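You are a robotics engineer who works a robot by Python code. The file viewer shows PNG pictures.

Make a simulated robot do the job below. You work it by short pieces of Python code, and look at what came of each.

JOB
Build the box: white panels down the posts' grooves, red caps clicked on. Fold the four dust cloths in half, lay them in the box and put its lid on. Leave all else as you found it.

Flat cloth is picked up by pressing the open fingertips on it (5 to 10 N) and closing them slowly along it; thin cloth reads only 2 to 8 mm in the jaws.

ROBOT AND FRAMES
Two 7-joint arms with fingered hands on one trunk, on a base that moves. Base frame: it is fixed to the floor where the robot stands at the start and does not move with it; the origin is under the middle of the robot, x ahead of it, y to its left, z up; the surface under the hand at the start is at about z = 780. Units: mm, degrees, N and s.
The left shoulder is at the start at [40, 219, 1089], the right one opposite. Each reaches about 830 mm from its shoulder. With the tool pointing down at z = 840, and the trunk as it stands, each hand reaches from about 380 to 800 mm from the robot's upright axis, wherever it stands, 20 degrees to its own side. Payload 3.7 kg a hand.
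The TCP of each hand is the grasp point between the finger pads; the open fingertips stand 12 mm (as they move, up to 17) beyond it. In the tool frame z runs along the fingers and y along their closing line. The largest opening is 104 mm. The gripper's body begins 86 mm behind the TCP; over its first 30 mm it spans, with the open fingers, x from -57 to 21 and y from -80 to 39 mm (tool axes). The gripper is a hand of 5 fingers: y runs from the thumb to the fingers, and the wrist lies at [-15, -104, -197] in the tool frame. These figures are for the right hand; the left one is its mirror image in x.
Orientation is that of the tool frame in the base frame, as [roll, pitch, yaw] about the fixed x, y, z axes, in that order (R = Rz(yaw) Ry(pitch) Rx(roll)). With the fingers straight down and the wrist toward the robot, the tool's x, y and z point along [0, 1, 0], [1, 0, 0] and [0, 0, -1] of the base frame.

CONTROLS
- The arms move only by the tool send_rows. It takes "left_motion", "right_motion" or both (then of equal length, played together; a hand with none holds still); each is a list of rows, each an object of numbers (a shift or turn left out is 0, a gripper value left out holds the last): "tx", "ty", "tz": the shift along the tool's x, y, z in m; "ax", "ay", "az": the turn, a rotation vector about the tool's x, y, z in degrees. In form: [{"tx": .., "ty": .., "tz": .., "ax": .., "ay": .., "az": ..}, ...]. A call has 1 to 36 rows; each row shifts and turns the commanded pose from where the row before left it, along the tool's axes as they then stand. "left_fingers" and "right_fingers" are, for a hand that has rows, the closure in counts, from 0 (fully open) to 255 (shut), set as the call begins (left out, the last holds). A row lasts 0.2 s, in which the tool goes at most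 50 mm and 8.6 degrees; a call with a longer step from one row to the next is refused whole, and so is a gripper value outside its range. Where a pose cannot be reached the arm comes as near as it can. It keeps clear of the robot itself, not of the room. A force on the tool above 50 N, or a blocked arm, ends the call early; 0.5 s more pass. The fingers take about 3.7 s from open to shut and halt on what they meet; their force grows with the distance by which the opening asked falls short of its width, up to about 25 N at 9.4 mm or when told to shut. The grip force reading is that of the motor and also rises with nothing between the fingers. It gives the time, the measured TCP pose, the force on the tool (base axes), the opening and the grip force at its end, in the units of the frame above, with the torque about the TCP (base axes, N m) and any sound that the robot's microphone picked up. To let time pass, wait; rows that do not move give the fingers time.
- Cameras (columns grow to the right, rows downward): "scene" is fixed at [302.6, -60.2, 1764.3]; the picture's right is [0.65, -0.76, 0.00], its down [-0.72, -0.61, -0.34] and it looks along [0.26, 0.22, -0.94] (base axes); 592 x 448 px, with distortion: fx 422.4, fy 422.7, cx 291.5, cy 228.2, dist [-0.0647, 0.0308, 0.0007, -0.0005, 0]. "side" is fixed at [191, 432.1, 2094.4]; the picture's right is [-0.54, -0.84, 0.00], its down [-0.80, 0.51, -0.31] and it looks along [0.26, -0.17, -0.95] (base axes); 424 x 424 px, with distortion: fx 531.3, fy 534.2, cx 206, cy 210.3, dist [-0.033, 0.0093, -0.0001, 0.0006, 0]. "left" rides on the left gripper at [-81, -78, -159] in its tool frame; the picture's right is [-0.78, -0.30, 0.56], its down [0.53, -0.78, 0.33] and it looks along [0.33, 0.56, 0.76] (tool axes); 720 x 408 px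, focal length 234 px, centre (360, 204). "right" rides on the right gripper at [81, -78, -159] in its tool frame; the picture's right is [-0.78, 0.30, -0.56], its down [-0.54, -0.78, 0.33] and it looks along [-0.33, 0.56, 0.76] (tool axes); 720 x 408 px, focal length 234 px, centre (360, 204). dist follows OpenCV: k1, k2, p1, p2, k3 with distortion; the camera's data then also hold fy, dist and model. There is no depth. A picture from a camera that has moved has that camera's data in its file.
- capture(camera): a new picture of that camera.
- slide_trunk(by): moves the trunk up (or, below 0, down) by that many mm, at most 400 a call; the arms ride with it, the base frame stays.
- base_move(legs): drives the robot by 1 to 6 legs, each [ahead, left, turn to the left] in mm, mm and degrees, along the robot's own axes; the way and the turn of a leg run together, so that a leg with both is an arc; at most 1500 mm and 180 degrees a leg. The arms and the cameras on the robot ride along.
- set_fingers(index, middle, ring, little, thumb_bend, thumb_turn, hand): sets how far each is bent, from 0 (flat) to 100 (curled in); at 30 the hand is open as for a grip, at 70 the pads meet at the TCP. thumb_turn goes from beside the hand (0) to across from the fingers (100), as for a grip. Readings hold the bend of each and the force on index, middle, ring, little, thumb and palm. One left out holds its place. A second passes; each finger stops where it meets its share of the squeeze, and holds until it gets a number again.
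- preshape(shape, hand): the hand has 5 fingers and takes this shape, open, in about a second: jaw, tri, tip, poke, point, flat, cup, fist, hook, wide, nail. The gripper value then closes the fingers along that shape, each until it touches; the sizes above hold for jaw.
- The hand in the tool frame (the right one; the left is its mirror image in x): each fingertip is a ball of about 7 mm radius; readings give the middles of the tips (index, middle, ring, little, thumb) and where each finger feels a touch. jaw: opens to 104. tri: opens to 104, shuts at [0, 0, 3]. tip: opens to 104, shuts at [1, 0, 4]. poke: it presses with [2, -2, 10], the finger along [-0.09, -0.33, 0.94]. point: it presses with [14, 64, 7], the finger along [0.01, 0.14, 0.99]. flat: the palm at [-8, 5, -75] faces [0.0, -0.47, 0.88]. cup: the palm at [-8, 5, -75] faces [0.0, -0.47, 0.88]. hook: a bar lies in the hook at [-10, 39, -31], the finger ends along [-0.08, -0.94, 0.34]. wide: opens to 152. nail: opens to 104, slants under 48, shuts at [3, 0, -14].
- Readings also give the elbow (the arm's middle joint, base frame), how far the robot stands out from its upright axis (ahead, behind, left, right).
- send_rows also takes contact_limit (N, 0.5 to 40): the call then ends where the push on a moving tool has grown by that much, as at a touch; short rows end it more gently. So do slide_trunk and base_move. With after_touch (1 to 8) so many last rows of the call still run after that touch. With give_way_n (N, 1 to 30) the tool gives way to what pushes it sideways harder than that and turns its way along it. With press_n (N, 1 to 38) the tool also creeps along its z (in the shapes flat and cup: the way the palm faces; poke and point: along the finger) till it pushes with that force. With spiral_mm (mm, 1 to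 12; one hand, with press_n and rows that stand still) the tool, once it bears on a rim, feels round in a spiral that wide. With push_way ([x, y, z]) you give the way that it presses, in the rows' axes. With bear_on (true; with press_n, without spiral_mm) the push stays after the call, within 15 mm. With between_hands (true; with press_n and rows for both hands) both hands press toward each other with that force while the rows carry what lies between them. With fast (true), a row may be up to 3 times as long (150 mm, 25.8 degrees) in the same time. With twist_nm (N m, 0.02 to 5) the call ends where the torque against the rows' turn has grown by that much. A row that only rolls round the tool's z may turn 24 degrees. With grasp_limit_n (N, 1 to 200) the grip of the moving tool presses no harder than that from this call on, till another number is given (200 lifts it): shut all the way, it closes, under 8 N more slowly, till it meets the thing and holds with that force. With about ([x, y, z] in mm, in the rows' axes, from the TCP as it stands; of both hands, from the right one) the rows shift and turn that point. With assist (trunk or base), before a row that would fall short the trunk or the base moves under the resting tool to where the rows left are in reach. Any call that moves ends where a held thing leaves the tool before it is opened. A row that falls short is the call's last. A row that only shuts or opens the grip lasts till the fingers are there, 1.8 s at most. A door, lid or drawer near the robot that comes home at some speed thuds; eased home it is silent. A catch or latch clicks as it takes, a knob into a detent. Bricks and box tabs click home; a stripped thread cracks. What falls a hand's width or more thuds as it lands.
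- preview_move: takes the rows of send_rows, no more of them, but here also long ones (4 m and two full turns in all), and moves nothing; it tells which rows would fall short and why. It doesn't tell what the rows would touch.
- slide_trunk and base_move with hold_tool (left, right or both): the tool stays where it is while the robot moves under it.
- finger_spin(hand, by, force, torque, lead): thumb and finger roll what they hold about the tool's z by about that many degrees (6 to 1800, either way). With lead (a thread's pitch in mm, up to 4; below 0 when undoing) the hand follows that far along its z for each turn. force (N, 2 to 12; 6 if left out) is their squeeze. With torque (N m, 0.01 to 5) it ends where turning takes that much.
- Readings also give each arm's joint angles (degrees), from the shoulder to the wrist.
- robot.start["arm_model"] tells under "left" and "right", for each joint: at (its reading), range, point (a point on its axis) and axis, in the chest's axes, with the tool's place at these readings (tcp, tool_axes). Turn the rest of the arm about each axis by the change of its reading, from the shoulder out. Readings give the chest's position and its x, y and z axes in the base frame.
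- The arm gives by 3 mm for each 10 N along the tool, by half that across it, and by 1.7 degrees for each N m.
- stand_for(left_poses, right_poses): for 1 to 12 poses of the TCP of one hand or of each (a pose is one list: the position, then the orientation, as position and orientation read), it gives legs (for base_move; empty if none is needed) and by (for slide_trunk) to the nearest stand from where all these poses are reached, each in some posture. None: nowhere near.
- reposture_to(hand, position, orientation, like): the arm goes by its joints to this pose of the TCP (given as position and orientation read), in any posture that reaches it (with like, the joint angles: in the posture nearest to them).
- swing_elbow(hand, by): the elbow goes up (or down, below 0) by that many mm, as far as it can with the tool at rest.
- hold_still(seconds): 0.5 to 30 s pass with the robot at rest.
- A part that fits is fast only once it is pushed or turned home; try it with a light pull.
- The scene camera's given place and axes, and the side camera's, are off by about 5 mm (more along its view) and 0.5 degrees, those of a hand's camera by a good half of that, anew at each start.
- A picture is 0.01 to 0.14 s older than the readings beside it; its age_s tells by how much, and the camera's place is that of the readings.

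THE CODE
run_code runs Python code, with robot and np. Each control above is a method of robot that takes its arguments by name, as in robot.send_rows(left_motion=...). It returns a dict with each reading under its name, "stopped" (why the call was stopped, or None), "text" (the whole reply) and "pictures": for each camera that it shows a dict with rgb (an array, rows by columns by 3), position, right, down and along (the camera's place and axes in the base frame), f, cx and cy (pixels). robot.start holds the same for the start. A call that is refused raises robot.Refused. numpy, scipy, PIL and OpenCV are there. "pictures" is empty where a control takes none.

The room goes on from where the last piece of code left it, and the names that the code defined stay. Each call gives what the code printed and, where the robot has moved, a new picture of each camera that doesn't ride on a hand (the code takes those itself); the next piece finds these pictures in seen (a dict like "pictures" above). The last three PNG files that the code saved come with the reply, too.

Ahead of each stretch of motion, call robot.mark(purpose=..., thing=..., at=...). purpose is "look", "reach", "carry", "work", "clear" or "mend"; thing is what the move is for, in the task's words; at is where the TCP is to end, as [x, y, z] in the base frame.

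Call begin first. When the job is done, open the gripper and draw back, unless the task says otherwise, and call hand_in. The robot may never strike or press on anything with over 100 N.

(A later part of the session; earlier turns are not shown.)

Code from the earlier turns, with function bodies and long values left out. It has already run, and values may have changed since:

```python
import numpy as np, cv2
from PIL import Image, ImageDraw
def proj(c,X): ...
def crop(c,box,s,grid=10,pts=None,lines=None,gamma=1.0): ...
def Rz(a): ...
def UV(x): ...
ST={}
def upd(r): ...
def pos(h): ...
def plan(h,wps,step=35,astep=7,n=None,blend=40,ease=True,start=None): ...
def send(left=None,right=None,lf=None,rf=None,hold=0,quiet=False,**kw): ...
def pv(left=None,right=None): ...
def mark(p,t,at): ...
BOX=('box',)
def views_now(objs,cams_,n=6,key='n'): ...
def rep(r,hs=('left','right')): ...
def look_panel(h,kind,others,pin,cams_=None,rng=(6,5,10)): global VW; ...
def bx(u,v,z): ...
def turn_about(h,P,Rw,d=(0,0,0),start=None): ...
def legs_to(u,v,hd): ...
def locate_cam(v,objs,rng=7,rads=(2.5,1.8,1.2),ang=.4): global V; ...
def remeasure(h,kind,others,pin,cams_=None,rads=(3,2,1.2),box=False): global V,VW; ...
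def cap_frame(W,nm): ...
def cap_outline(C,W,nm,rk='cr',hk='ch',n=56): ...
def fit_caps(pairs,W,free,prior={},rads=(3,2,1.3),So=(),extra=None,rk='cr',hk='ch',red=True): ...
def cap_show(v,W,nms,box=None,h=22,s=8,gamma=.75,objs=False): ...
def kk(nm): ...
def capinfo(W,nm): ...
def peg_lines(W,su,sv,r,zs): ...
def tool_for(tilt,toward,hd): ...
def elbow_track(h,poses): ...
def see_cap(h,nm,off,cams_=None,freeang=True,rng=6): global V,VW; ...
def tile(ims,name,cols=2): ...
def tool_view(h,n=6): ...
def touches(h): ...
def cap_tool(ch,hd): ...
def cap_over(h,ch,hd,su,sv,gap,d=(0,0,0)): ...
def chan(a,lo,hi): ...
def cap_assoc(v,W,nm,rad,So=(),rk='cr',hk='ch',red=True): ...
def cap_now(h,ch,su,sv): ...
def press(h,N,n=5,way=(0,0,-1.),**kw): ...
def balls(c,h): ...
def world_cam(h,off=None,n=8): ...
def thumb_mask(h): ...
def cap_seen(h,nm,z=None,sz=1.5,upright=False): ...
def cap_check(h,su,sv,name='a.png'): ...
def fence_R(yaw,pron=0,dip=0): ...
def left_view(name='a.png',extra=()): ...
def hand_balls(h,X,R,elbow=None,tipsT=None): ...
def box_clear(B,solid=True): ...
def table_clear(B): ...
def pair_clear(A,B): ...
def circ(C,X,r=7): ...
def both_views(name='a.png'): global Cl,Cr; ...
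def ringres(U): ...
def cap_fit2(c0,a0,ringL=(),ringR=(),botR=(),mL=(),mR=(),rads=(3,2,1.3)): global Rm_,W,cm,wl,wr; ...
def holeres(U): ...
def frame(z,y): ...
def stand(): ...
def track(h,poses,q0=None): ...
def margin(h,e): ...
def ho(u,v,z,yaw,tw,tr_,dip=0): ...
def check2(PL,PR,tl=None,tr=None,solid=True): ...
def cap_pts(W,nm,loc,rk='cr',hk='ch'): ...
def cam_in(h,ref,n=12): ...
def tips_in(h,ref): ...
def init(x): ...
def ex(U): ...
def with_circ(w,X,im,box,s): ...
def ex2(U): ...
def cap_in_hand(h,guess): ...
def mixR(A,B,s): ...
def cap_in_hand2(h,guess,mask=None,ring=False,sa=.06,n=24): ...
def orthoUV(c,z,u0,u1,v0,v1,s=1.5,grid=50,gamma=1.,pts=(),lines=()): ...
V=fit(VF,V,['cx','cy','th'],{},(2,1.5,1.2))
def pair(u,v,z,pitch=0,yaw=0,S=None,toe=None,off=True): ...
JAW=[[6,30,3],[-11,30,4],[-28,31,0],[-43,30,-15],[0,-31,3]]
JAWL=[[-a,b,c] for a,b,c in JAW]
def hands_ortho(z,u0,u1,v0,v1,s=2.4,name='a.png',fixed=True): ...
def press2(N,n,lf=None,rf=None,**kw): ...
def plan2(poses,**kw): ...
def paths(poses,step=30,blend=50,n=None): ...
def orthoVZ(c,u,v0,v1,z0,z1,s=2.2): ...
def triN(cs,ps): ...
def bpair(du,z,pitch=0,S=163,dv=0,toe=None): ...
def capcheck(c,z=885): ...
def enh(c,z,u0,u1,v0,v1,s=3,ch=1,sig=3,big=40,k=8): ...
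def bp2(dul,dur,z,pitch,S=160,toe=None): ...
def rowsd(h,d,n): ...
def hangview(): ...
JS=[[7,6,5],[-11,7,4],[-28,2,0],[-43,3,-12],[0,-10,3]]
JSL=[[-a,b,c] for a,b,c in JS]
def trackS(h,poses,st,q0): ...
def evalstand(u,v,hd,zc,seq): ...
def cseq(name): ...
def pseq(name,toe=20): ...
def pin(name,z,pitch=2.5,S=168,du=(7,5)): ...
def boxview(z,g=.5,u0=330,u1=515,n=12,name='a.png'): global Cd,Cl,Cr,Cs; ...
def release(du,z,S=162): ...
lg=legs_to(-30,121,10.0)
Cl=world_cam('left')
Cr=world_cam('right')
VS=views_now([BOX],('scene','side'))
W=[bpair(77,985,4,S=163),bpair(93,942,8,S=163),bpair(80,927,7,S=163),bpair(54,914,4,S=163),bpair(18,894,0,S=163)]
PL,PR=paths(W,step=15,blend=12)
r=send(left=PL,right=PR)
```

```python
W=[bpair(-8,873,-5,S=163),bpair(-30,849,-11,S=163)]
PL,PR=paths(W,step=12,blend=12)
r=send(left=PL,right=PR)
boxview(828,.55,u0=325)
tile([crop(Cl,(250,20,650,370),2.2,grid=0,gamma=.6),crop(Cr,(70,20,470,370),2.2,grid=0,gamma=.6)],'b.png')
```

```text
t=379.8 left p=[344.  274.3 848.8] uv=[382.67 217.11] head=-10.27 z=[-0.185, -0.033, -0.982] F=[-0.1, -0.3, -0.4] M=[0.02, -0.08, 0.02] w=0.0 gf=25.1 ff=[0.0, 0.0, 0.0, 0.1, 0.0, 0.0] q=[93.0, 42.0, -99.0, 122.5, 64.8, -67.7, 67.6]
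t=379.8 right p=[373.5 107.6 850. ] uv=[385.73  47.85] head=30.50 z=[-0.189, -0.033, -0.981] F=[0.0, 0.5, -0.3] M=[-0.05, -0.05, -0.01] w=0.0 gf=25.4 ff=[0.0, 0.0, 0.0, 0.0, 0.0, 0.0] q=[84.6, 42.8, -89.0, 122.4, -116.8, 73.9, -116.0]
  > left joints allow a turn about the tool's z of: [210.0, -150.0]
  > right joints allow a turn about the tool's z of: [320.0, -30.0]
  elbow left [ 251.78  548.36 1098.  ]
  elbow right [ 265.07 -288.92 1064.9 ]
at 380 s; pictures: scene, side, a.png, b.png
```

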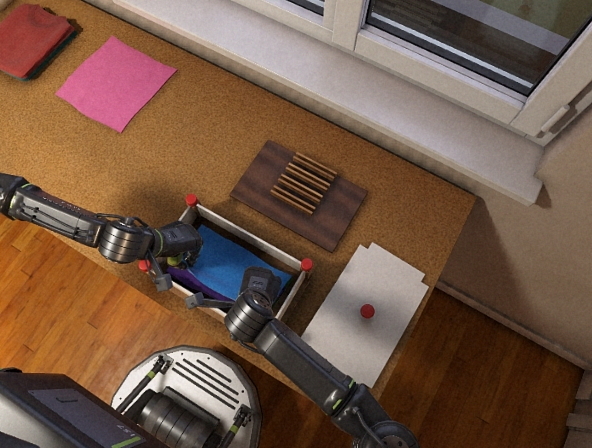

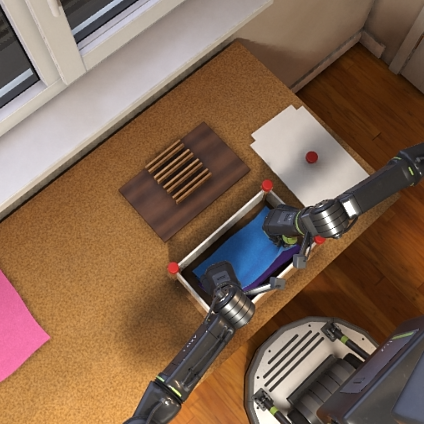

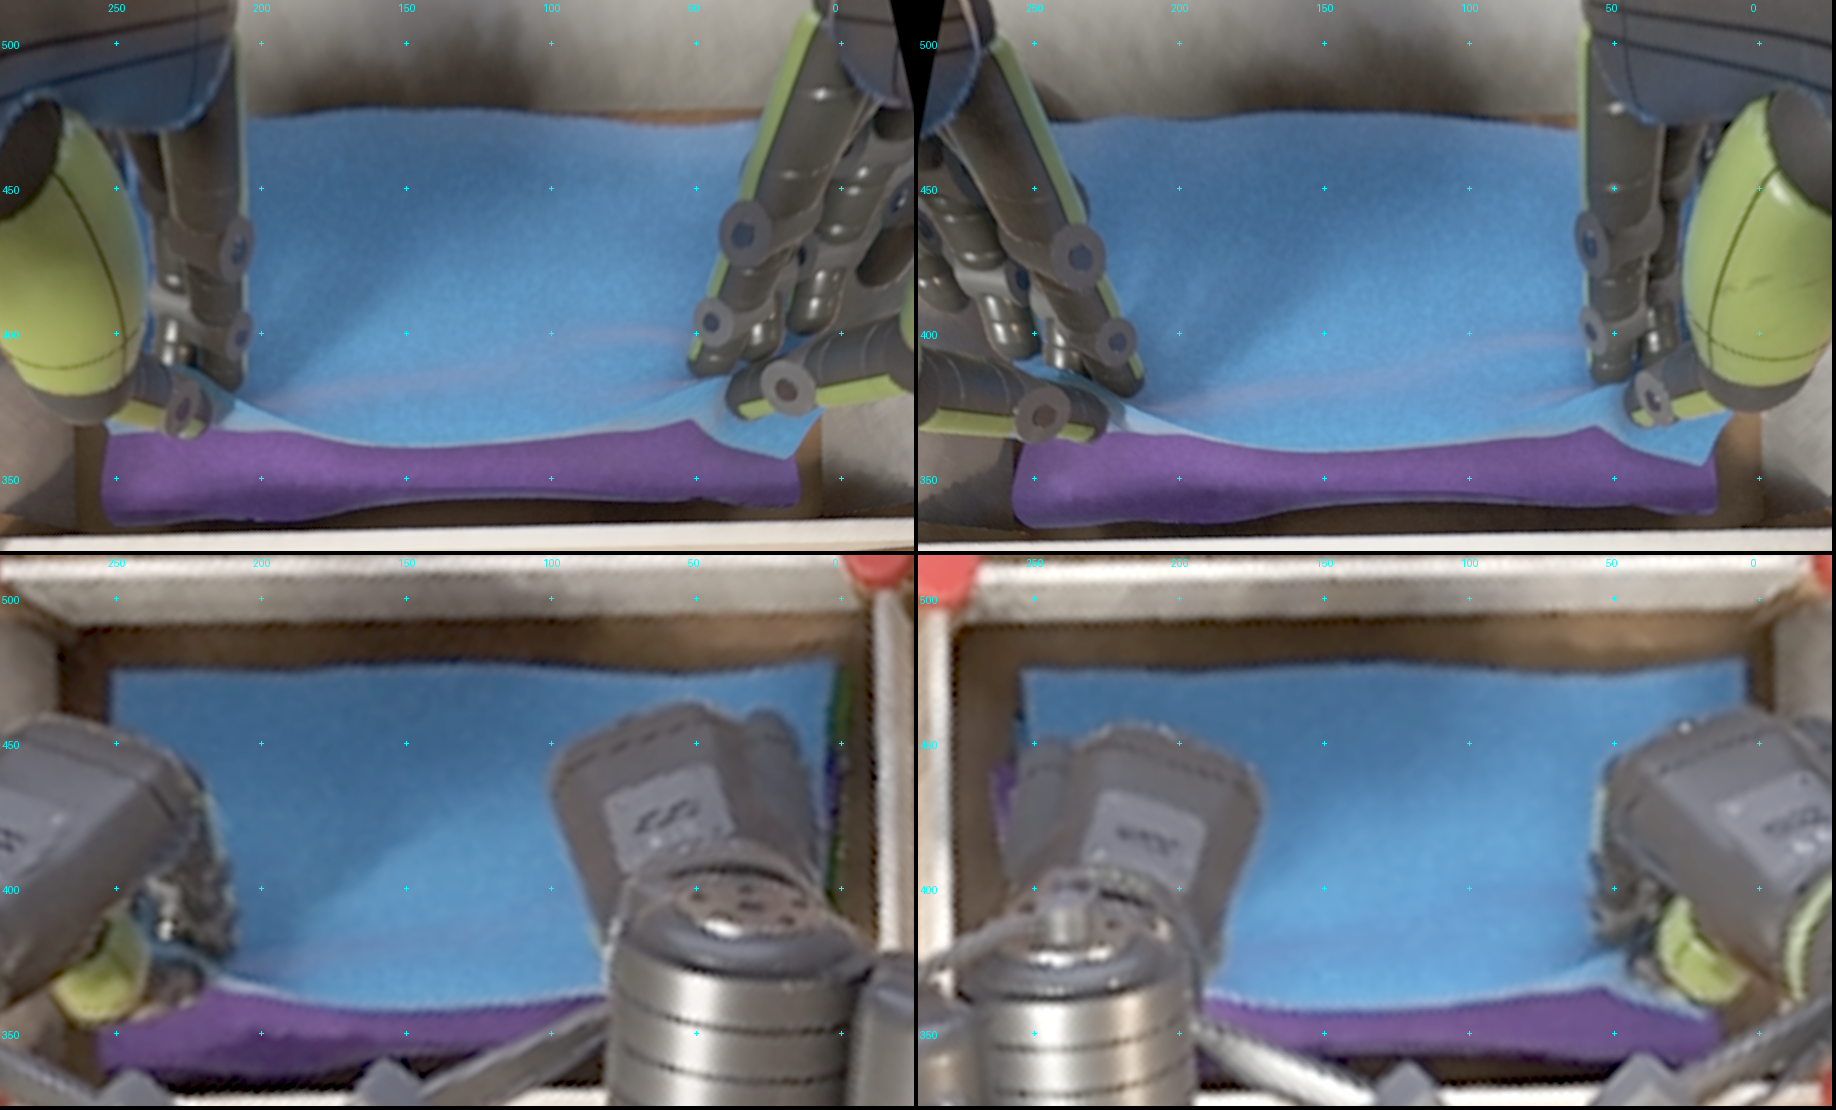

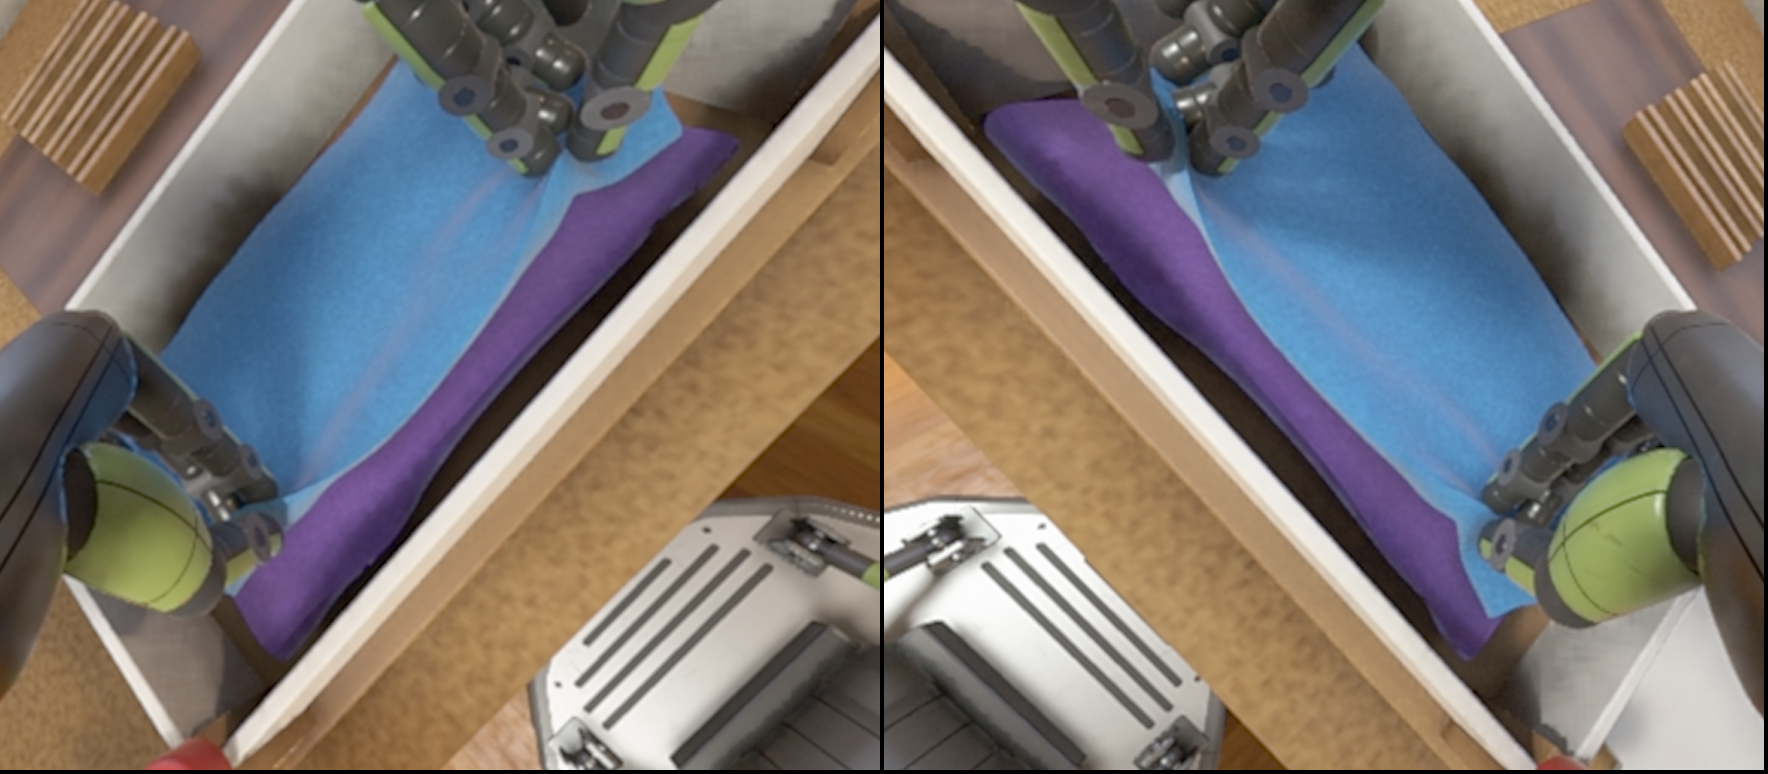

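```python
def release(du,z,S=163,back=0):
    P0=[bpair(du+back*k/3,z+k*.6,-11,S=S) for k in range(4)]
    W=[bpair(du+back+3,z+30,-8,S=S),bpair(-12,930,0,S=166)]
    n=max(len(plan(h,[w[i] for w in W],step=22,blend=30,start=P0[-1][i])) for i,h in enumerate(('left','right')))
    return [[p[i] for p in P0]+plan(h,[w[i] for w in W],n=n,blend=30,start=P0[-1][i]) for i,h in enumerate(('left','right'))]
PL,PR=release(-30,849)
mark('clear','blue dust cloth',PR[-1][0])
r=send(left=PL,right=PR,lf=134,rf=134)
boxview(828,.7,u0=315)
```

```text
t=382.2 left p=[362.  278.9 929.6] uv=[401.17 218.84] head=-9.90 z=[-0.004, -0.003, -1.0] F=[-0.3, -0.1, -0.3] M=[-0.01, -0.08, 0.01] w=48.8 gf=0.0 ff=[0.0, 0.1, 0.0, 0.1, 0.0, 0.1] q=[101.9, 43.4, -94.7, 126.4, 65.1, -71.9, 68.7]
t=382.2 right p=[390.9 109.3 929.5] uv=[403.19  46.8 ] head=30.00 z=[-0.0, -0.006, -1.0] F=[-0.4, 0.0, -0.4] M=[0.01, -0.08, -0.03] w=49.8 gf=0.1 ff=[0.0, 0.0, 0.1, 0.0, 0.0, 0.1] q=[92.6, 43.6, -84.1, 126.8, -117.3, 79.0, -114.6]
  > left joints allow a turn about the tool's z of: [220.0, -140.0]
  > right joints allow a turn about the tool's z of: [320.0, -40.0]
  elbow left [ 242.65  553.96 1137.  ]
  elbow right [ 262.61 -291.67 1100.9 ]
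at 382 s; pictures: scene, side, a.png
```

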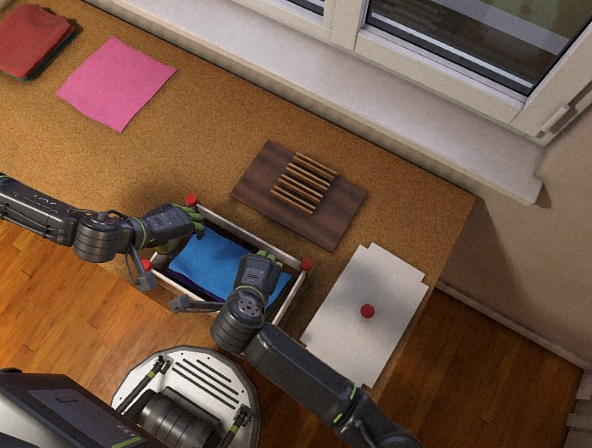

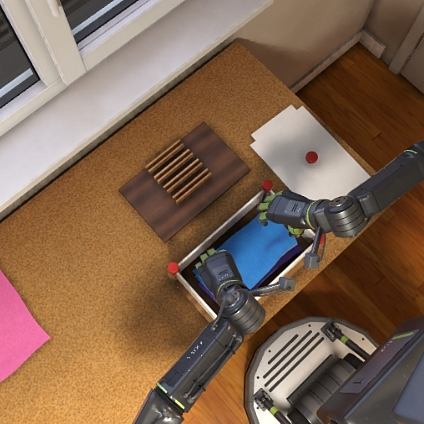

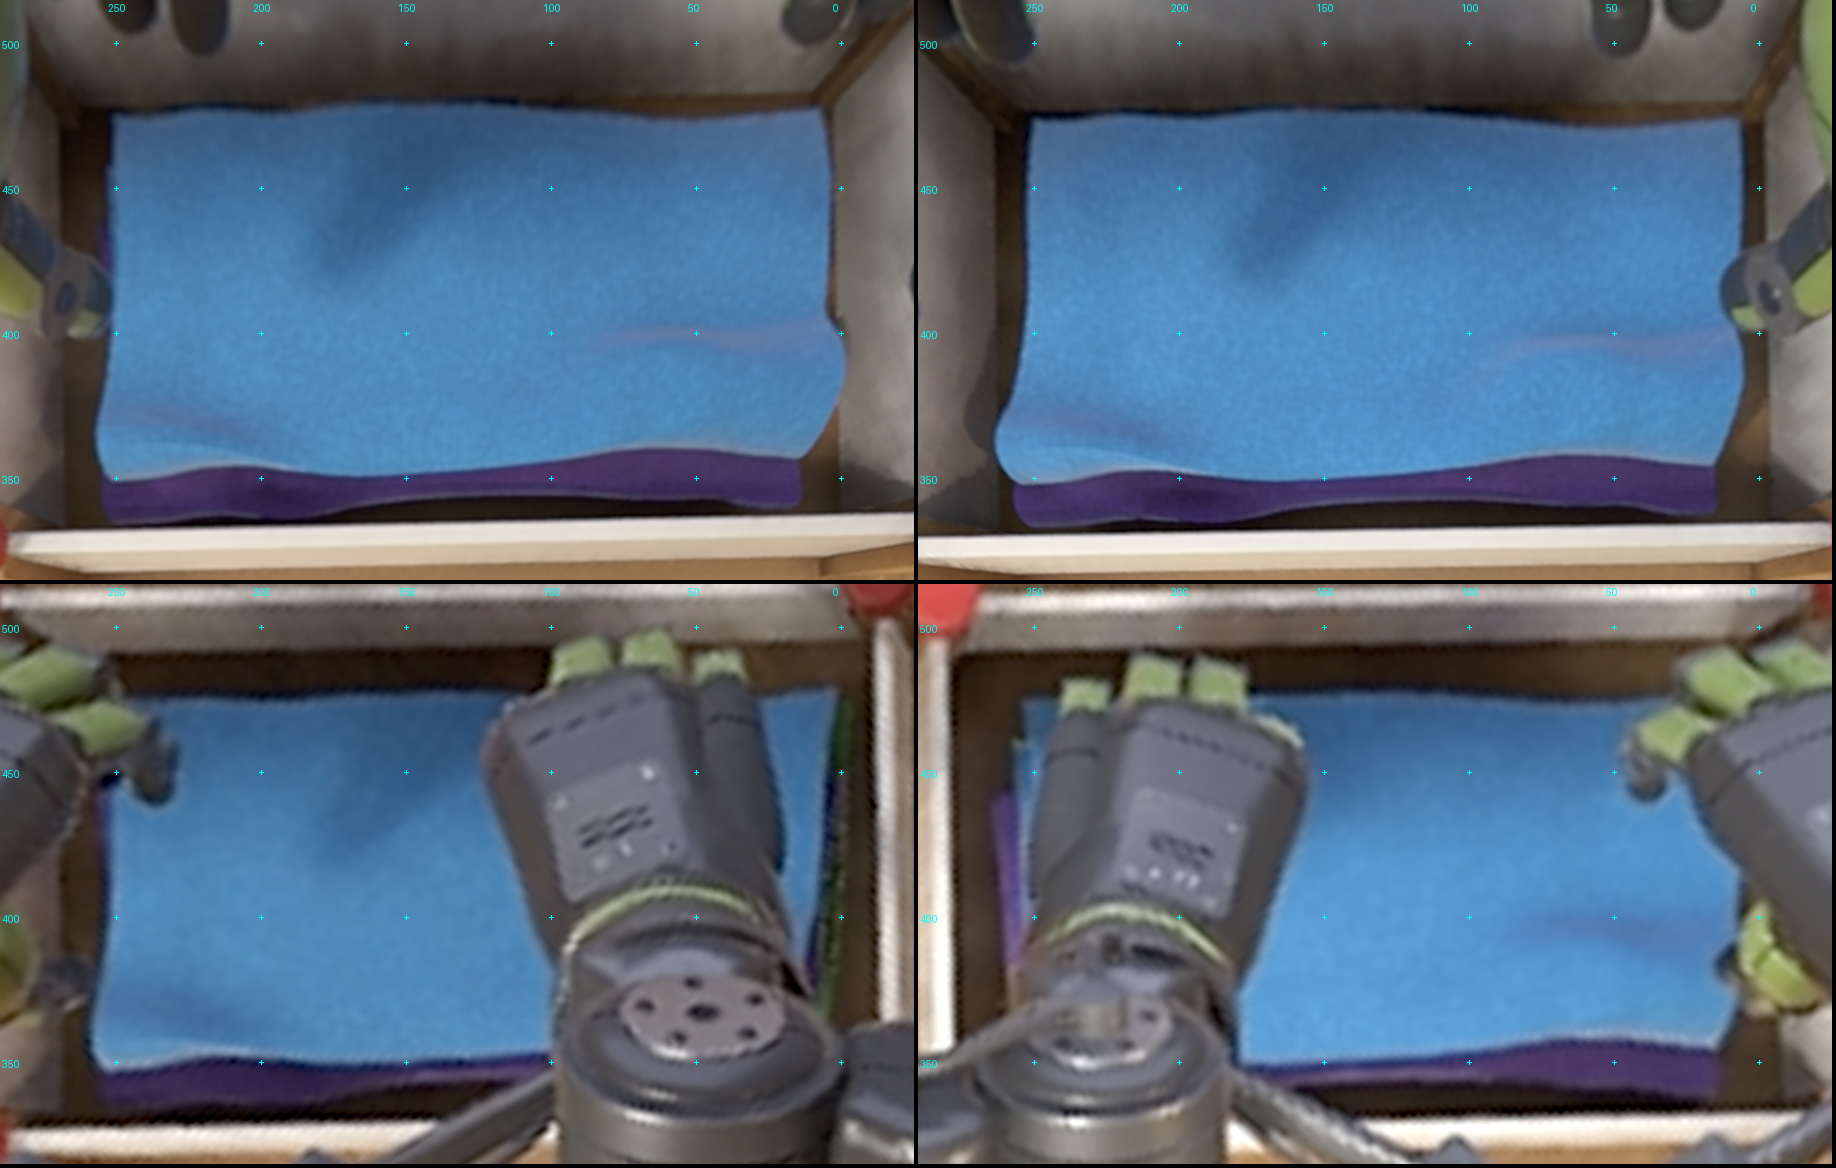

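```python
def og(c,z,u0,u1,v0,v1,s,du=0,dv=0):
    us=np.arange(u1,u0,-1/s);vs=np.arange(v1,v0,-1/s);U,Vv=np.meshgrid(us+du,vs+dv,indexing='ij')
    X=np.stack([U,Vv,np.full_like(U,z)],-1)@Rz(9).T; uv=proj(c,X).astype(np.float32)
    g=cv2.remap(c['g'],uv[...,0],uv[...,1],cv2.INTER_CUBIC); return g
def prep(c):
    g=np.log(c['rgbf'].sum(2)+10).astype(np.float32); g=cv2.GaussianBlur(g,(0,0),.6)-cv2.GaussianBlur(g,(0,0),2.5); c['g']=np.clip(g,-.03,.03)
def capf(h,n=40):
    c=world_cam(h,n=1); c['rgbf']=np.mean([robot.capture(camera=h)['pictures'][h]['rgb'].astype(np.float32) for i in range(n)],0); c['rgb']=c['rgbf'].round().astype(np.uint8); prep(c); return c
def sweep(A,B,zs,box,du=0,w=6,s=1):
    out=[]
    for z in zs:
        a=og(A,z,*box,s);b=og(B,z,*box,s,du=du);G=lambda x:cv2.GaussianBlur(x,(0,0),w*s)
        out.append(G(a*b)/np.sqrt(G(a*a)*G(b*b)+1e-12))
    return np.array(out)
A_=capf('left');B_=capf('right');box=(335,490,-10,275);zs=np.arange(805,862,1.)
best=[(sweep(A_,B_,zs[::2],box,du).max(0)[15:130,25:265].mean(),du) for du in np.arange(-4,1.1,.5)];print(np.round(best,2).T)
du=max(best)[1];S3=sweep(A_,B_,zs,box,du);Hm=zs[S3.argmax(0)];Q=S3.max(0)
import matplotlib; matplotlib.use('Agg')
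```

```text
[[ 0.46  0.58  0.71  0.81  0.84  0.8   0.69  0.55  0.43  0.35  0.3 ]
 [-4.   -3.5  -3.   -2.5  -2.   -1.5  -1.   -0.5   0.    0.5   1.  ]]
Traceback (most recent call last):
  File "code222", line 18, in <module>
    import matplotlib; matplotlib.use('Agg')
    ^^^^^^^^^^^^^^^^^
ModuleNotFoundError: No module named 'matplotlib'
at 382 s; pictures: none, as the robot has not moved
```

```python
def hmap(du,box=(335,490,-10,275),zs=np.arange(795,885,1.),w=4):
    S3=sweep(A_,B_,zs,box,du,w=w);Hm=zs[S3.argmax(0)];Q=S3.max(0)
    vs=list(range(250,5,-15))+[12]
    print('    ',' '.join('%4d'%v for v in vs))
    for u in range(box[1]-10,box[0],-8): print('%4d'%u,' '.join(('%4d'%Hm[box[1]-u,box[3]-v] if Q[box[1]-u,box[3]-v]>.6 else '   .') for v in vs))
    im=cv2.applyColorMap(np.clip((Hm-810)*4.5,0,255).astype(np.uint8),cv2.COLORMAP_TURBO)[...,::-1].copy(); im[Q<.55]=0
    Image.fromarray(cv2.resize(im,None,fx=4,fy=4,interpolation=cv2.INTER_NEAREST)).save('a.png')
hmap(-2)
```

```text
250  235  220  205  190  175  160  145  130  115  100   85   70   55   40   25   10   12
 480  812  814  824  822  820  818  829  884  830  884  818  816  810  826  810  836  816  814
 472  828  827  835  829  829  830  833  845  832  831  828  833  824  836  823  827  828  828
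 464  830  832  845  835  833  835  835  857  835  838  835  842  836  833  832  835  830  831
 456  830  834  853  864  853  851  862  863  862  856  854  851  852  847  835  846  833  833
 448  829  835  862  873  878  862  872  834  872  835  865  862  863  878  836  834  835  836
 440  831  835  833  878  834  834  833  880  834  833  833  871  875  835  835  837  834  835
 432  831  835  833  833  833  833  834  834  833  833  833  833  834  835  834  837  834  835
 424  832  836  833  832  832  832  833  833  833  833  832  833  834  834  834  837    .    .
 416  832  835  833  832  832  833  833  832  833  833  832  833  834  834  835    .    .    .
 408  834  835  833  832  832  833  833  832  832  833  833  833  834  834  835  856    .    .
 400  835  836  833  832  833  833  832  833  833  833  834  834  835  836  836  856    .    .
 392  837  836  832  832  833  833  832  833  833  833  835    .    .  843    .  850    .  848
 384  840  837  833  832  833  833  833  833  833  834  836  843  845  848  850  853  850  851
 376  841  838  835  833  833  834  834  834  835  836  838  843  845  849  852  854  853  853
 368  846  819  839  836  834  834  834  835  836  838  840  844  795  848  850  851    .    .
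 360  850  824  838  843  837  835  834  834  836  838  841  843  845  845  844  844    .    .
 352    .  843  849  843  816  821  833  801  799  840  827  830  853  848  844  832    .  830
 344  835  847  865  798  810  823  828  816  817  820  833  830  827  829  833  832    .  831
 336  798  795  806  817  810  827  828  827  829  828  832  833  836  842  839  832  795  795
at 382 s; pictures: a.png
```

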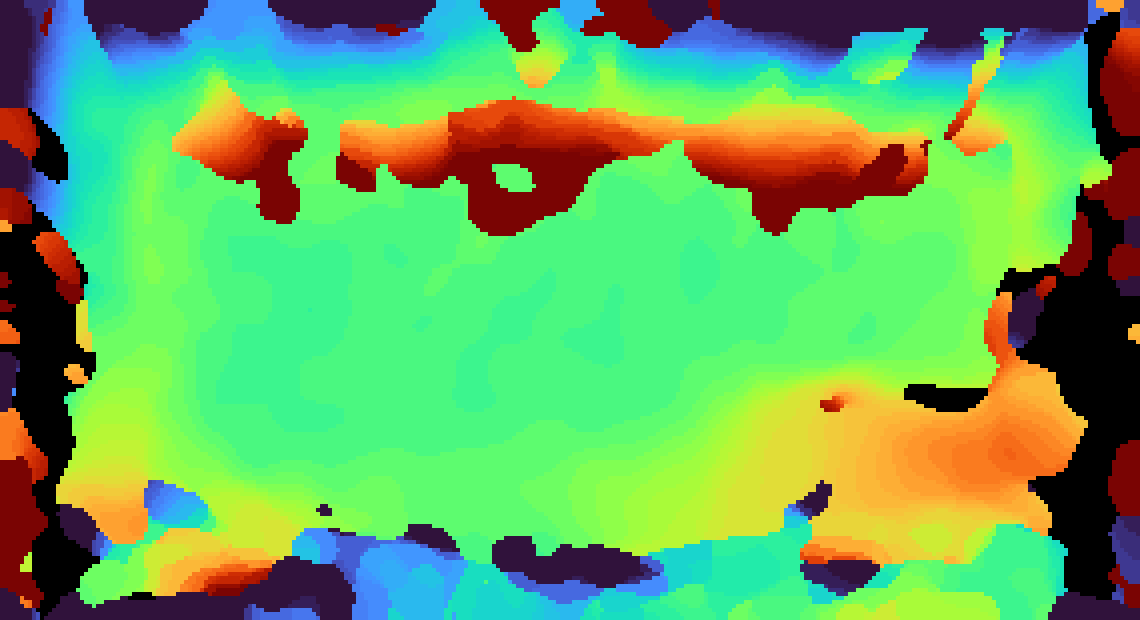

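```python
mark('reach','pink dust cloth',pin('pink',793)[1][0])
lg=legs_to(0,708,10.2);print(lg)
r=upd(robot.base_move(legs=lg));rep(r);print(ST['robot x, y, heading'],UV(np.r_[ST['robot x, y, heading'][:2],0]))
W=[pair(560,733,915,1),pin('pink',850,1,du=(3.5,0))]
PL,PR=paths(W,step=35,blend=70)
check2(PL,PR,JAWL,JAW); pv(PL,PR)
```

```text
[[40.6, 582.2, 0.0]]
t=385.8 left p=[303.5 857.7 929.7] uv=[433.94 799.66] head=-10.30 z=[-0.004, -0.001, -1.0] F=[-0.2, -0.4, -0.3] M=[0.03, -0.05, 0.03] w=48.8 gf=0.0 ff=[0.0, 0.1, 0.0, 0.1, 0.0, 0.0] q=[101.9, 43.4, -94.7, 126.3, 65.1, -71.8, 68.7]
t=385.8 right p=[331.1 688.4 929.9] uv=[434.71 628.13] head=29.60 z=[-0.001, -0.005, -1.0] F=[0.0, 0.2, -0.1] M=[-0.03, 0.0, -0.03] w=49.5 gf=0.0 ff=[0.1, 0.0, 0.0, 0.0, 0.0, 0.0] q=[92.6, 43.5, -84.1, 126.7, -117.2, 79.0, -114.6]
  elbow left [ 277.32 1136.61 1137.1 ]
  elbow right [ 292.26  291.87 1101.  ]
[-109.6, 705.2, 9.7] [  2.07 713.66   0.  ]
rows: boxL boxR tabL tabR pair errL errR elbL elbR
[[ 473  476  482  483  480  477  474  473  474  475]
 [ 152  149  147  145  143  142  143  149  160  169]
 [ 139  135  131  124  115  104   90   76   65   60]
 [ 139  136  132  125  116  105   91   77   66   61]
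 [  19   20   21   21   22   22   22   22   22   22]
 [   0    0    0    0    0    0    0    0    0    0]
 [   0    0    0    0    0    0    0    0    0    0]
 [1135 1131 1127 1122 1115 1108 1098 1087 1076 1071]
 [1099 1096 1093 1089 1084 1078 1071 1064 1058 1056]]
[ 350.1   998.3  1070.52    0.     86.81   15.78  -93.17   45.57   82.82  -47.72   12.38] [ 359.78  449.04 1055.62    0.     83.76   11.56  -84.9    45.94 -108.95   52.29 -161.02]
every row is in reach
at 386 s; pictures: scene, side
```

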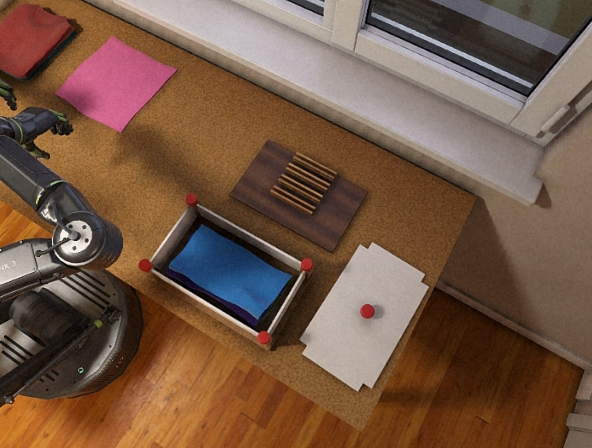

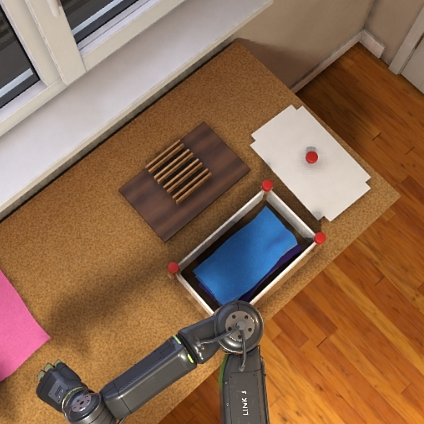

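```python
W=[pair(560,733,918,1),pin('pink',875,1,du=(3.5,0))]
PL,PR=paths(W,step=35,blend=70)
r=send(left=PL,right=PR,hold=1)
Cl,Cr=hands_ortho(783,560,870,580,890,2.2)
```

```text
t=388.3 left p=[572.9 926.5 873.6] uv=[710.78 825.47] head=-11.00 z=[0.012, -0.001, -1.0] F=[-0.2, 0.1, -0.3] M=[-0.03, -0.05, 0.01] w=48.8 gf=0.1 ff=[0.1, 0.0, 0.0, 0.0, 0.1, 0.0] q=[89.1, 16.7, -91.2, 47.9, 81.8, -51.2, 13.5]
t=388.3 right p=[597.5 754.2 875.6] uv=[708.13 651.44] head=29.01 z=[0.017, 0.002, -1.0] F=[-0.4, 0.2, -0.1] M=[-0.03, -0.05, -0.04] w=49.5 gf=0.0 ff=[0.0, 0.0, 0.1, 0.0, 0.1, 0.1] q=[86.3, 12.9, -84.0, 48.6, -108.5, 55.2, -160.3]
  > left joints allow a turn about the tool's z of: [20.0, -60.0]
  > right joints allow a turn about the tool's z of: [60.0, 0.0]
  elbow left [ 348.67 1006.65 1081.1 ]
  elbow right [ 360.18  445.24 1068.  ]
at 388 s; pictures: scene, side, a.png
```

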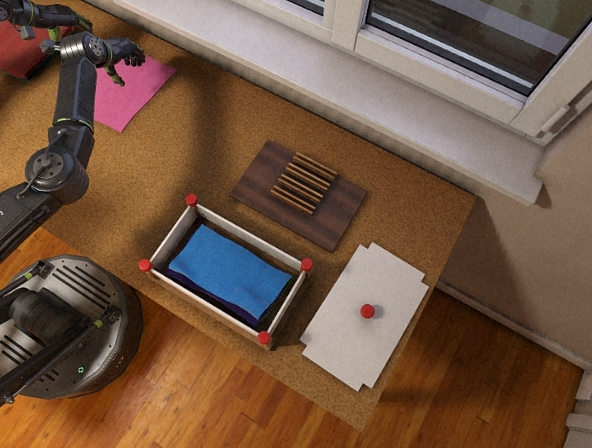

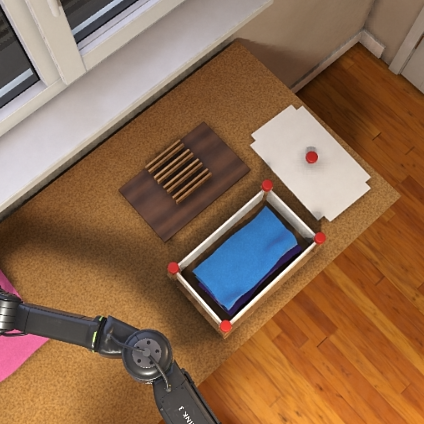

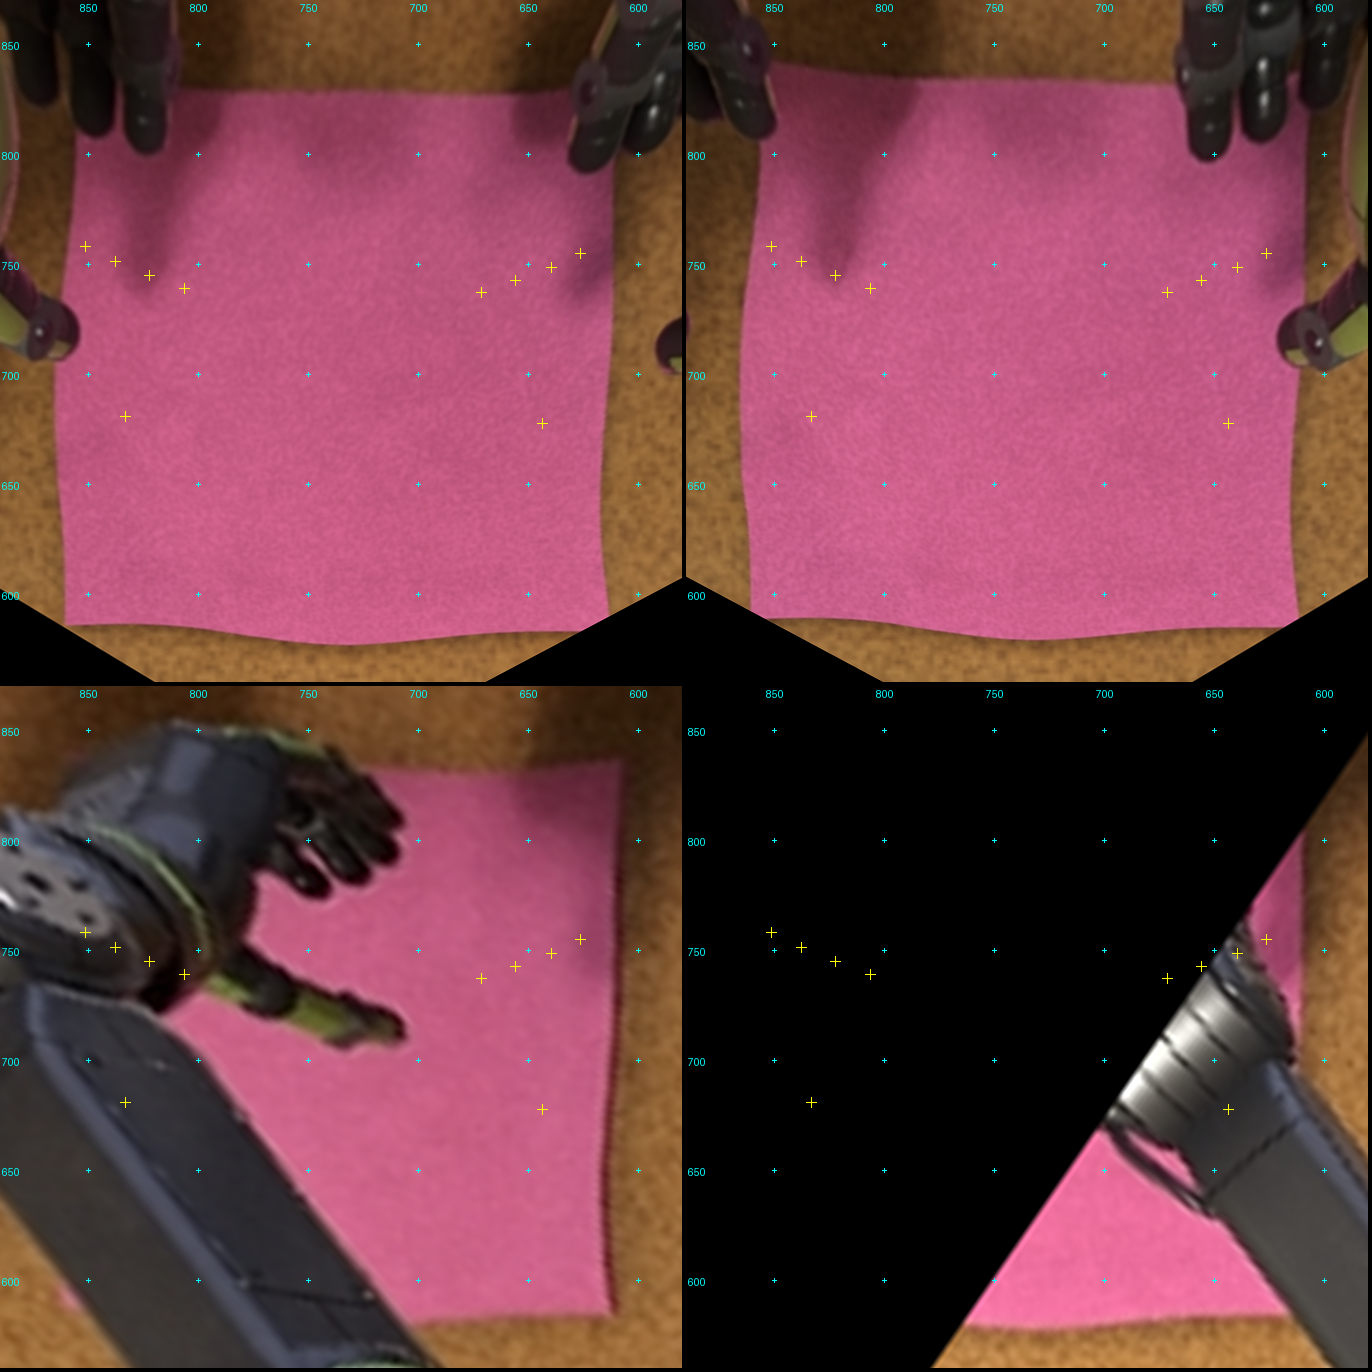

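```python
A=pin('pink',796.5,1,du=(1.3,2))
PL,PR=paths([A],step=18)
r=send(left=PL,right=PR,hold=1)
mark('work','pink dust cloth: pinch up its midline',pos('right'))
r=press2(7,4)
if min(ST['left_force'][2],ST['right_force'][2])>4.5:
    r=press2(7,10,lf=255,rf=255)
print(ST['left_fingertips'],ST['right_fingertips'])
Cl,Cr=hands_ortho(783,560,870,580,890,2.2)
tile([crop(Cl,(250,20,650,370),2.2,grid=0,gamma=.9),crop(Cr,(70,20,470,370),2.2,grid=0,gamma=.9)],'b.png')
```

```text
t=390.8 left p=[572.  924.7 796.7] uv=[709.61 823.83] head=-10.91 z=[0.019, 0.005, -1.0] F=[-0.1, -0.2, -0.3] M=[0.01, -0.04, 0.02] w=48.8 gf=0.1 ff=[0.0, 0.0, 0.1, 0.0, 0.0, 0.0] q=[82.1, 15.0, -93.7, 44.9, 79.3, -43.2, 14.1]
t=390.8 right p=[599.4 752.7 797.3] uv=[709.77 649.67] head=28.91 z=[0.018, -0.0, -1.0] F=[-0.3, 0.3, -0.3] M=[-0.03, -0.05, -0.04] w=49.8 gf=0.0 ff=[0.1, 0.0, 0.0, 0.0, 0.0, 0.0] q=[79.3, 11.0, -86.1, 43.9, -110.7, 47.2, -161.1]
  > left joints allow a turn about the tool's z of: [20.0, -60.0]
  > right joints allow a turn about the tool's z of: [50.0, 0.0]
  elbow left [ 348.49  997.87 1044.1 ]
  elbow right [ 356.81  455.9  1030.8 ]
t=392.1 left p=[572.1 925.  791.3] uv=[709.76 824.12] head=-10.91 z=[0.019, 0.005, -1.0] F=[-0.8, -0.4, 5.3] M=[0.05, 0.08, 0.03] w=50.5 gf=0.0 ff=[0.0, 0.0, 0.0, 0.1, 0.0, 0.0] q=[81.3, 14.3, -93.3, 43.2, 79.6, -42.7, 12.9]
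t=392.1 right p=[599.  752.7 794.1] uv=[709.37 649.73] head=28.91 z=[0.019, 0.002, -1.0] F=[-1.0, -0.5, 7.9] M=[-0.13, 0.1, -0.09] w=50.2 gf=0.0 ff=[0.1, 0.1, 0.0, 0.0, 0.1, 0.1] q=[78.9, 10.4, -86.0, 42.4, -110.4, 46.6, -161.9]
  > left_mean force: [-0.38, -0.32, 2.79]
  > right_mean force: [-0.42, -0.05, 4.41]
  > left joints allow a turn about the tool's z of: [20.0, -60.0]
  > right joints allow a turn about the tool's z of: [50.0, 0.0]
  elbow left [ 348.92  993.55 1039.1 ]
  elbow right [ 356.18  458.93 1028.1 ]
t=396.9 left p=[573.1 922.  792.4] uv=[710.28 821.  ] head=-11.10 z=[0.025, -0.001, -1.0] F=[-0.7, -2.8, 6.9] M=[-0.04, -0.01, 0.03] w=0.0 gf=25.0 ff=[0.0, 0.1, 0.0, 0.0, 0.0, 0.1] q=[81.2, 14.2, -93.1, 43.3, 79.6, -42.4, 12.9]
t=396.9 right p=[599.  755.2 794.9] uv=[709.76 652.2 ] head=29.11 z=[0.025, 0.006, -1.0] F=[1.2, 2.3, 6.7] M=[-0.03, -0.09, -0.01] w=0.0 gf=24.5 ff=[0.1, 0.0, 0.1, 0.1, 0.0, 0.0] q=[78.9, 10.3, -86.0, 42.7, -110.6, 46.3, -161.7]
  > left_mean force: [-0.31, -3.17, 7.42]
  > right_mean force: [1.34, 2.39, 7.59]
  > left joints allow a turn about the tool's z of: [20.0, -60.0]
  > right joints allow a turn about the tool's z of: [50.0, 0.0]
  elbow left [ 348.55  992.49 1038.9 ]
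  elbow right [ 356.18  458.93 1028.1 ]
[[-5.7, 0.9, 3.7], [10.6, 0.8, 4.1], [28.8, -0.3, 0.5], [42.1, 1.2, -12.1], [0.2, -14.2, 2.3]] [[6.9, 1.9, 3.4], [-8.8, 0.8, 4.6], [-28.3, 0.6, 0.1], [-42.0, 1.2, -12.9], [0.3, -11.7, 1.9]]
at 397 s; pictures: scene, side, a.png, b.png
```

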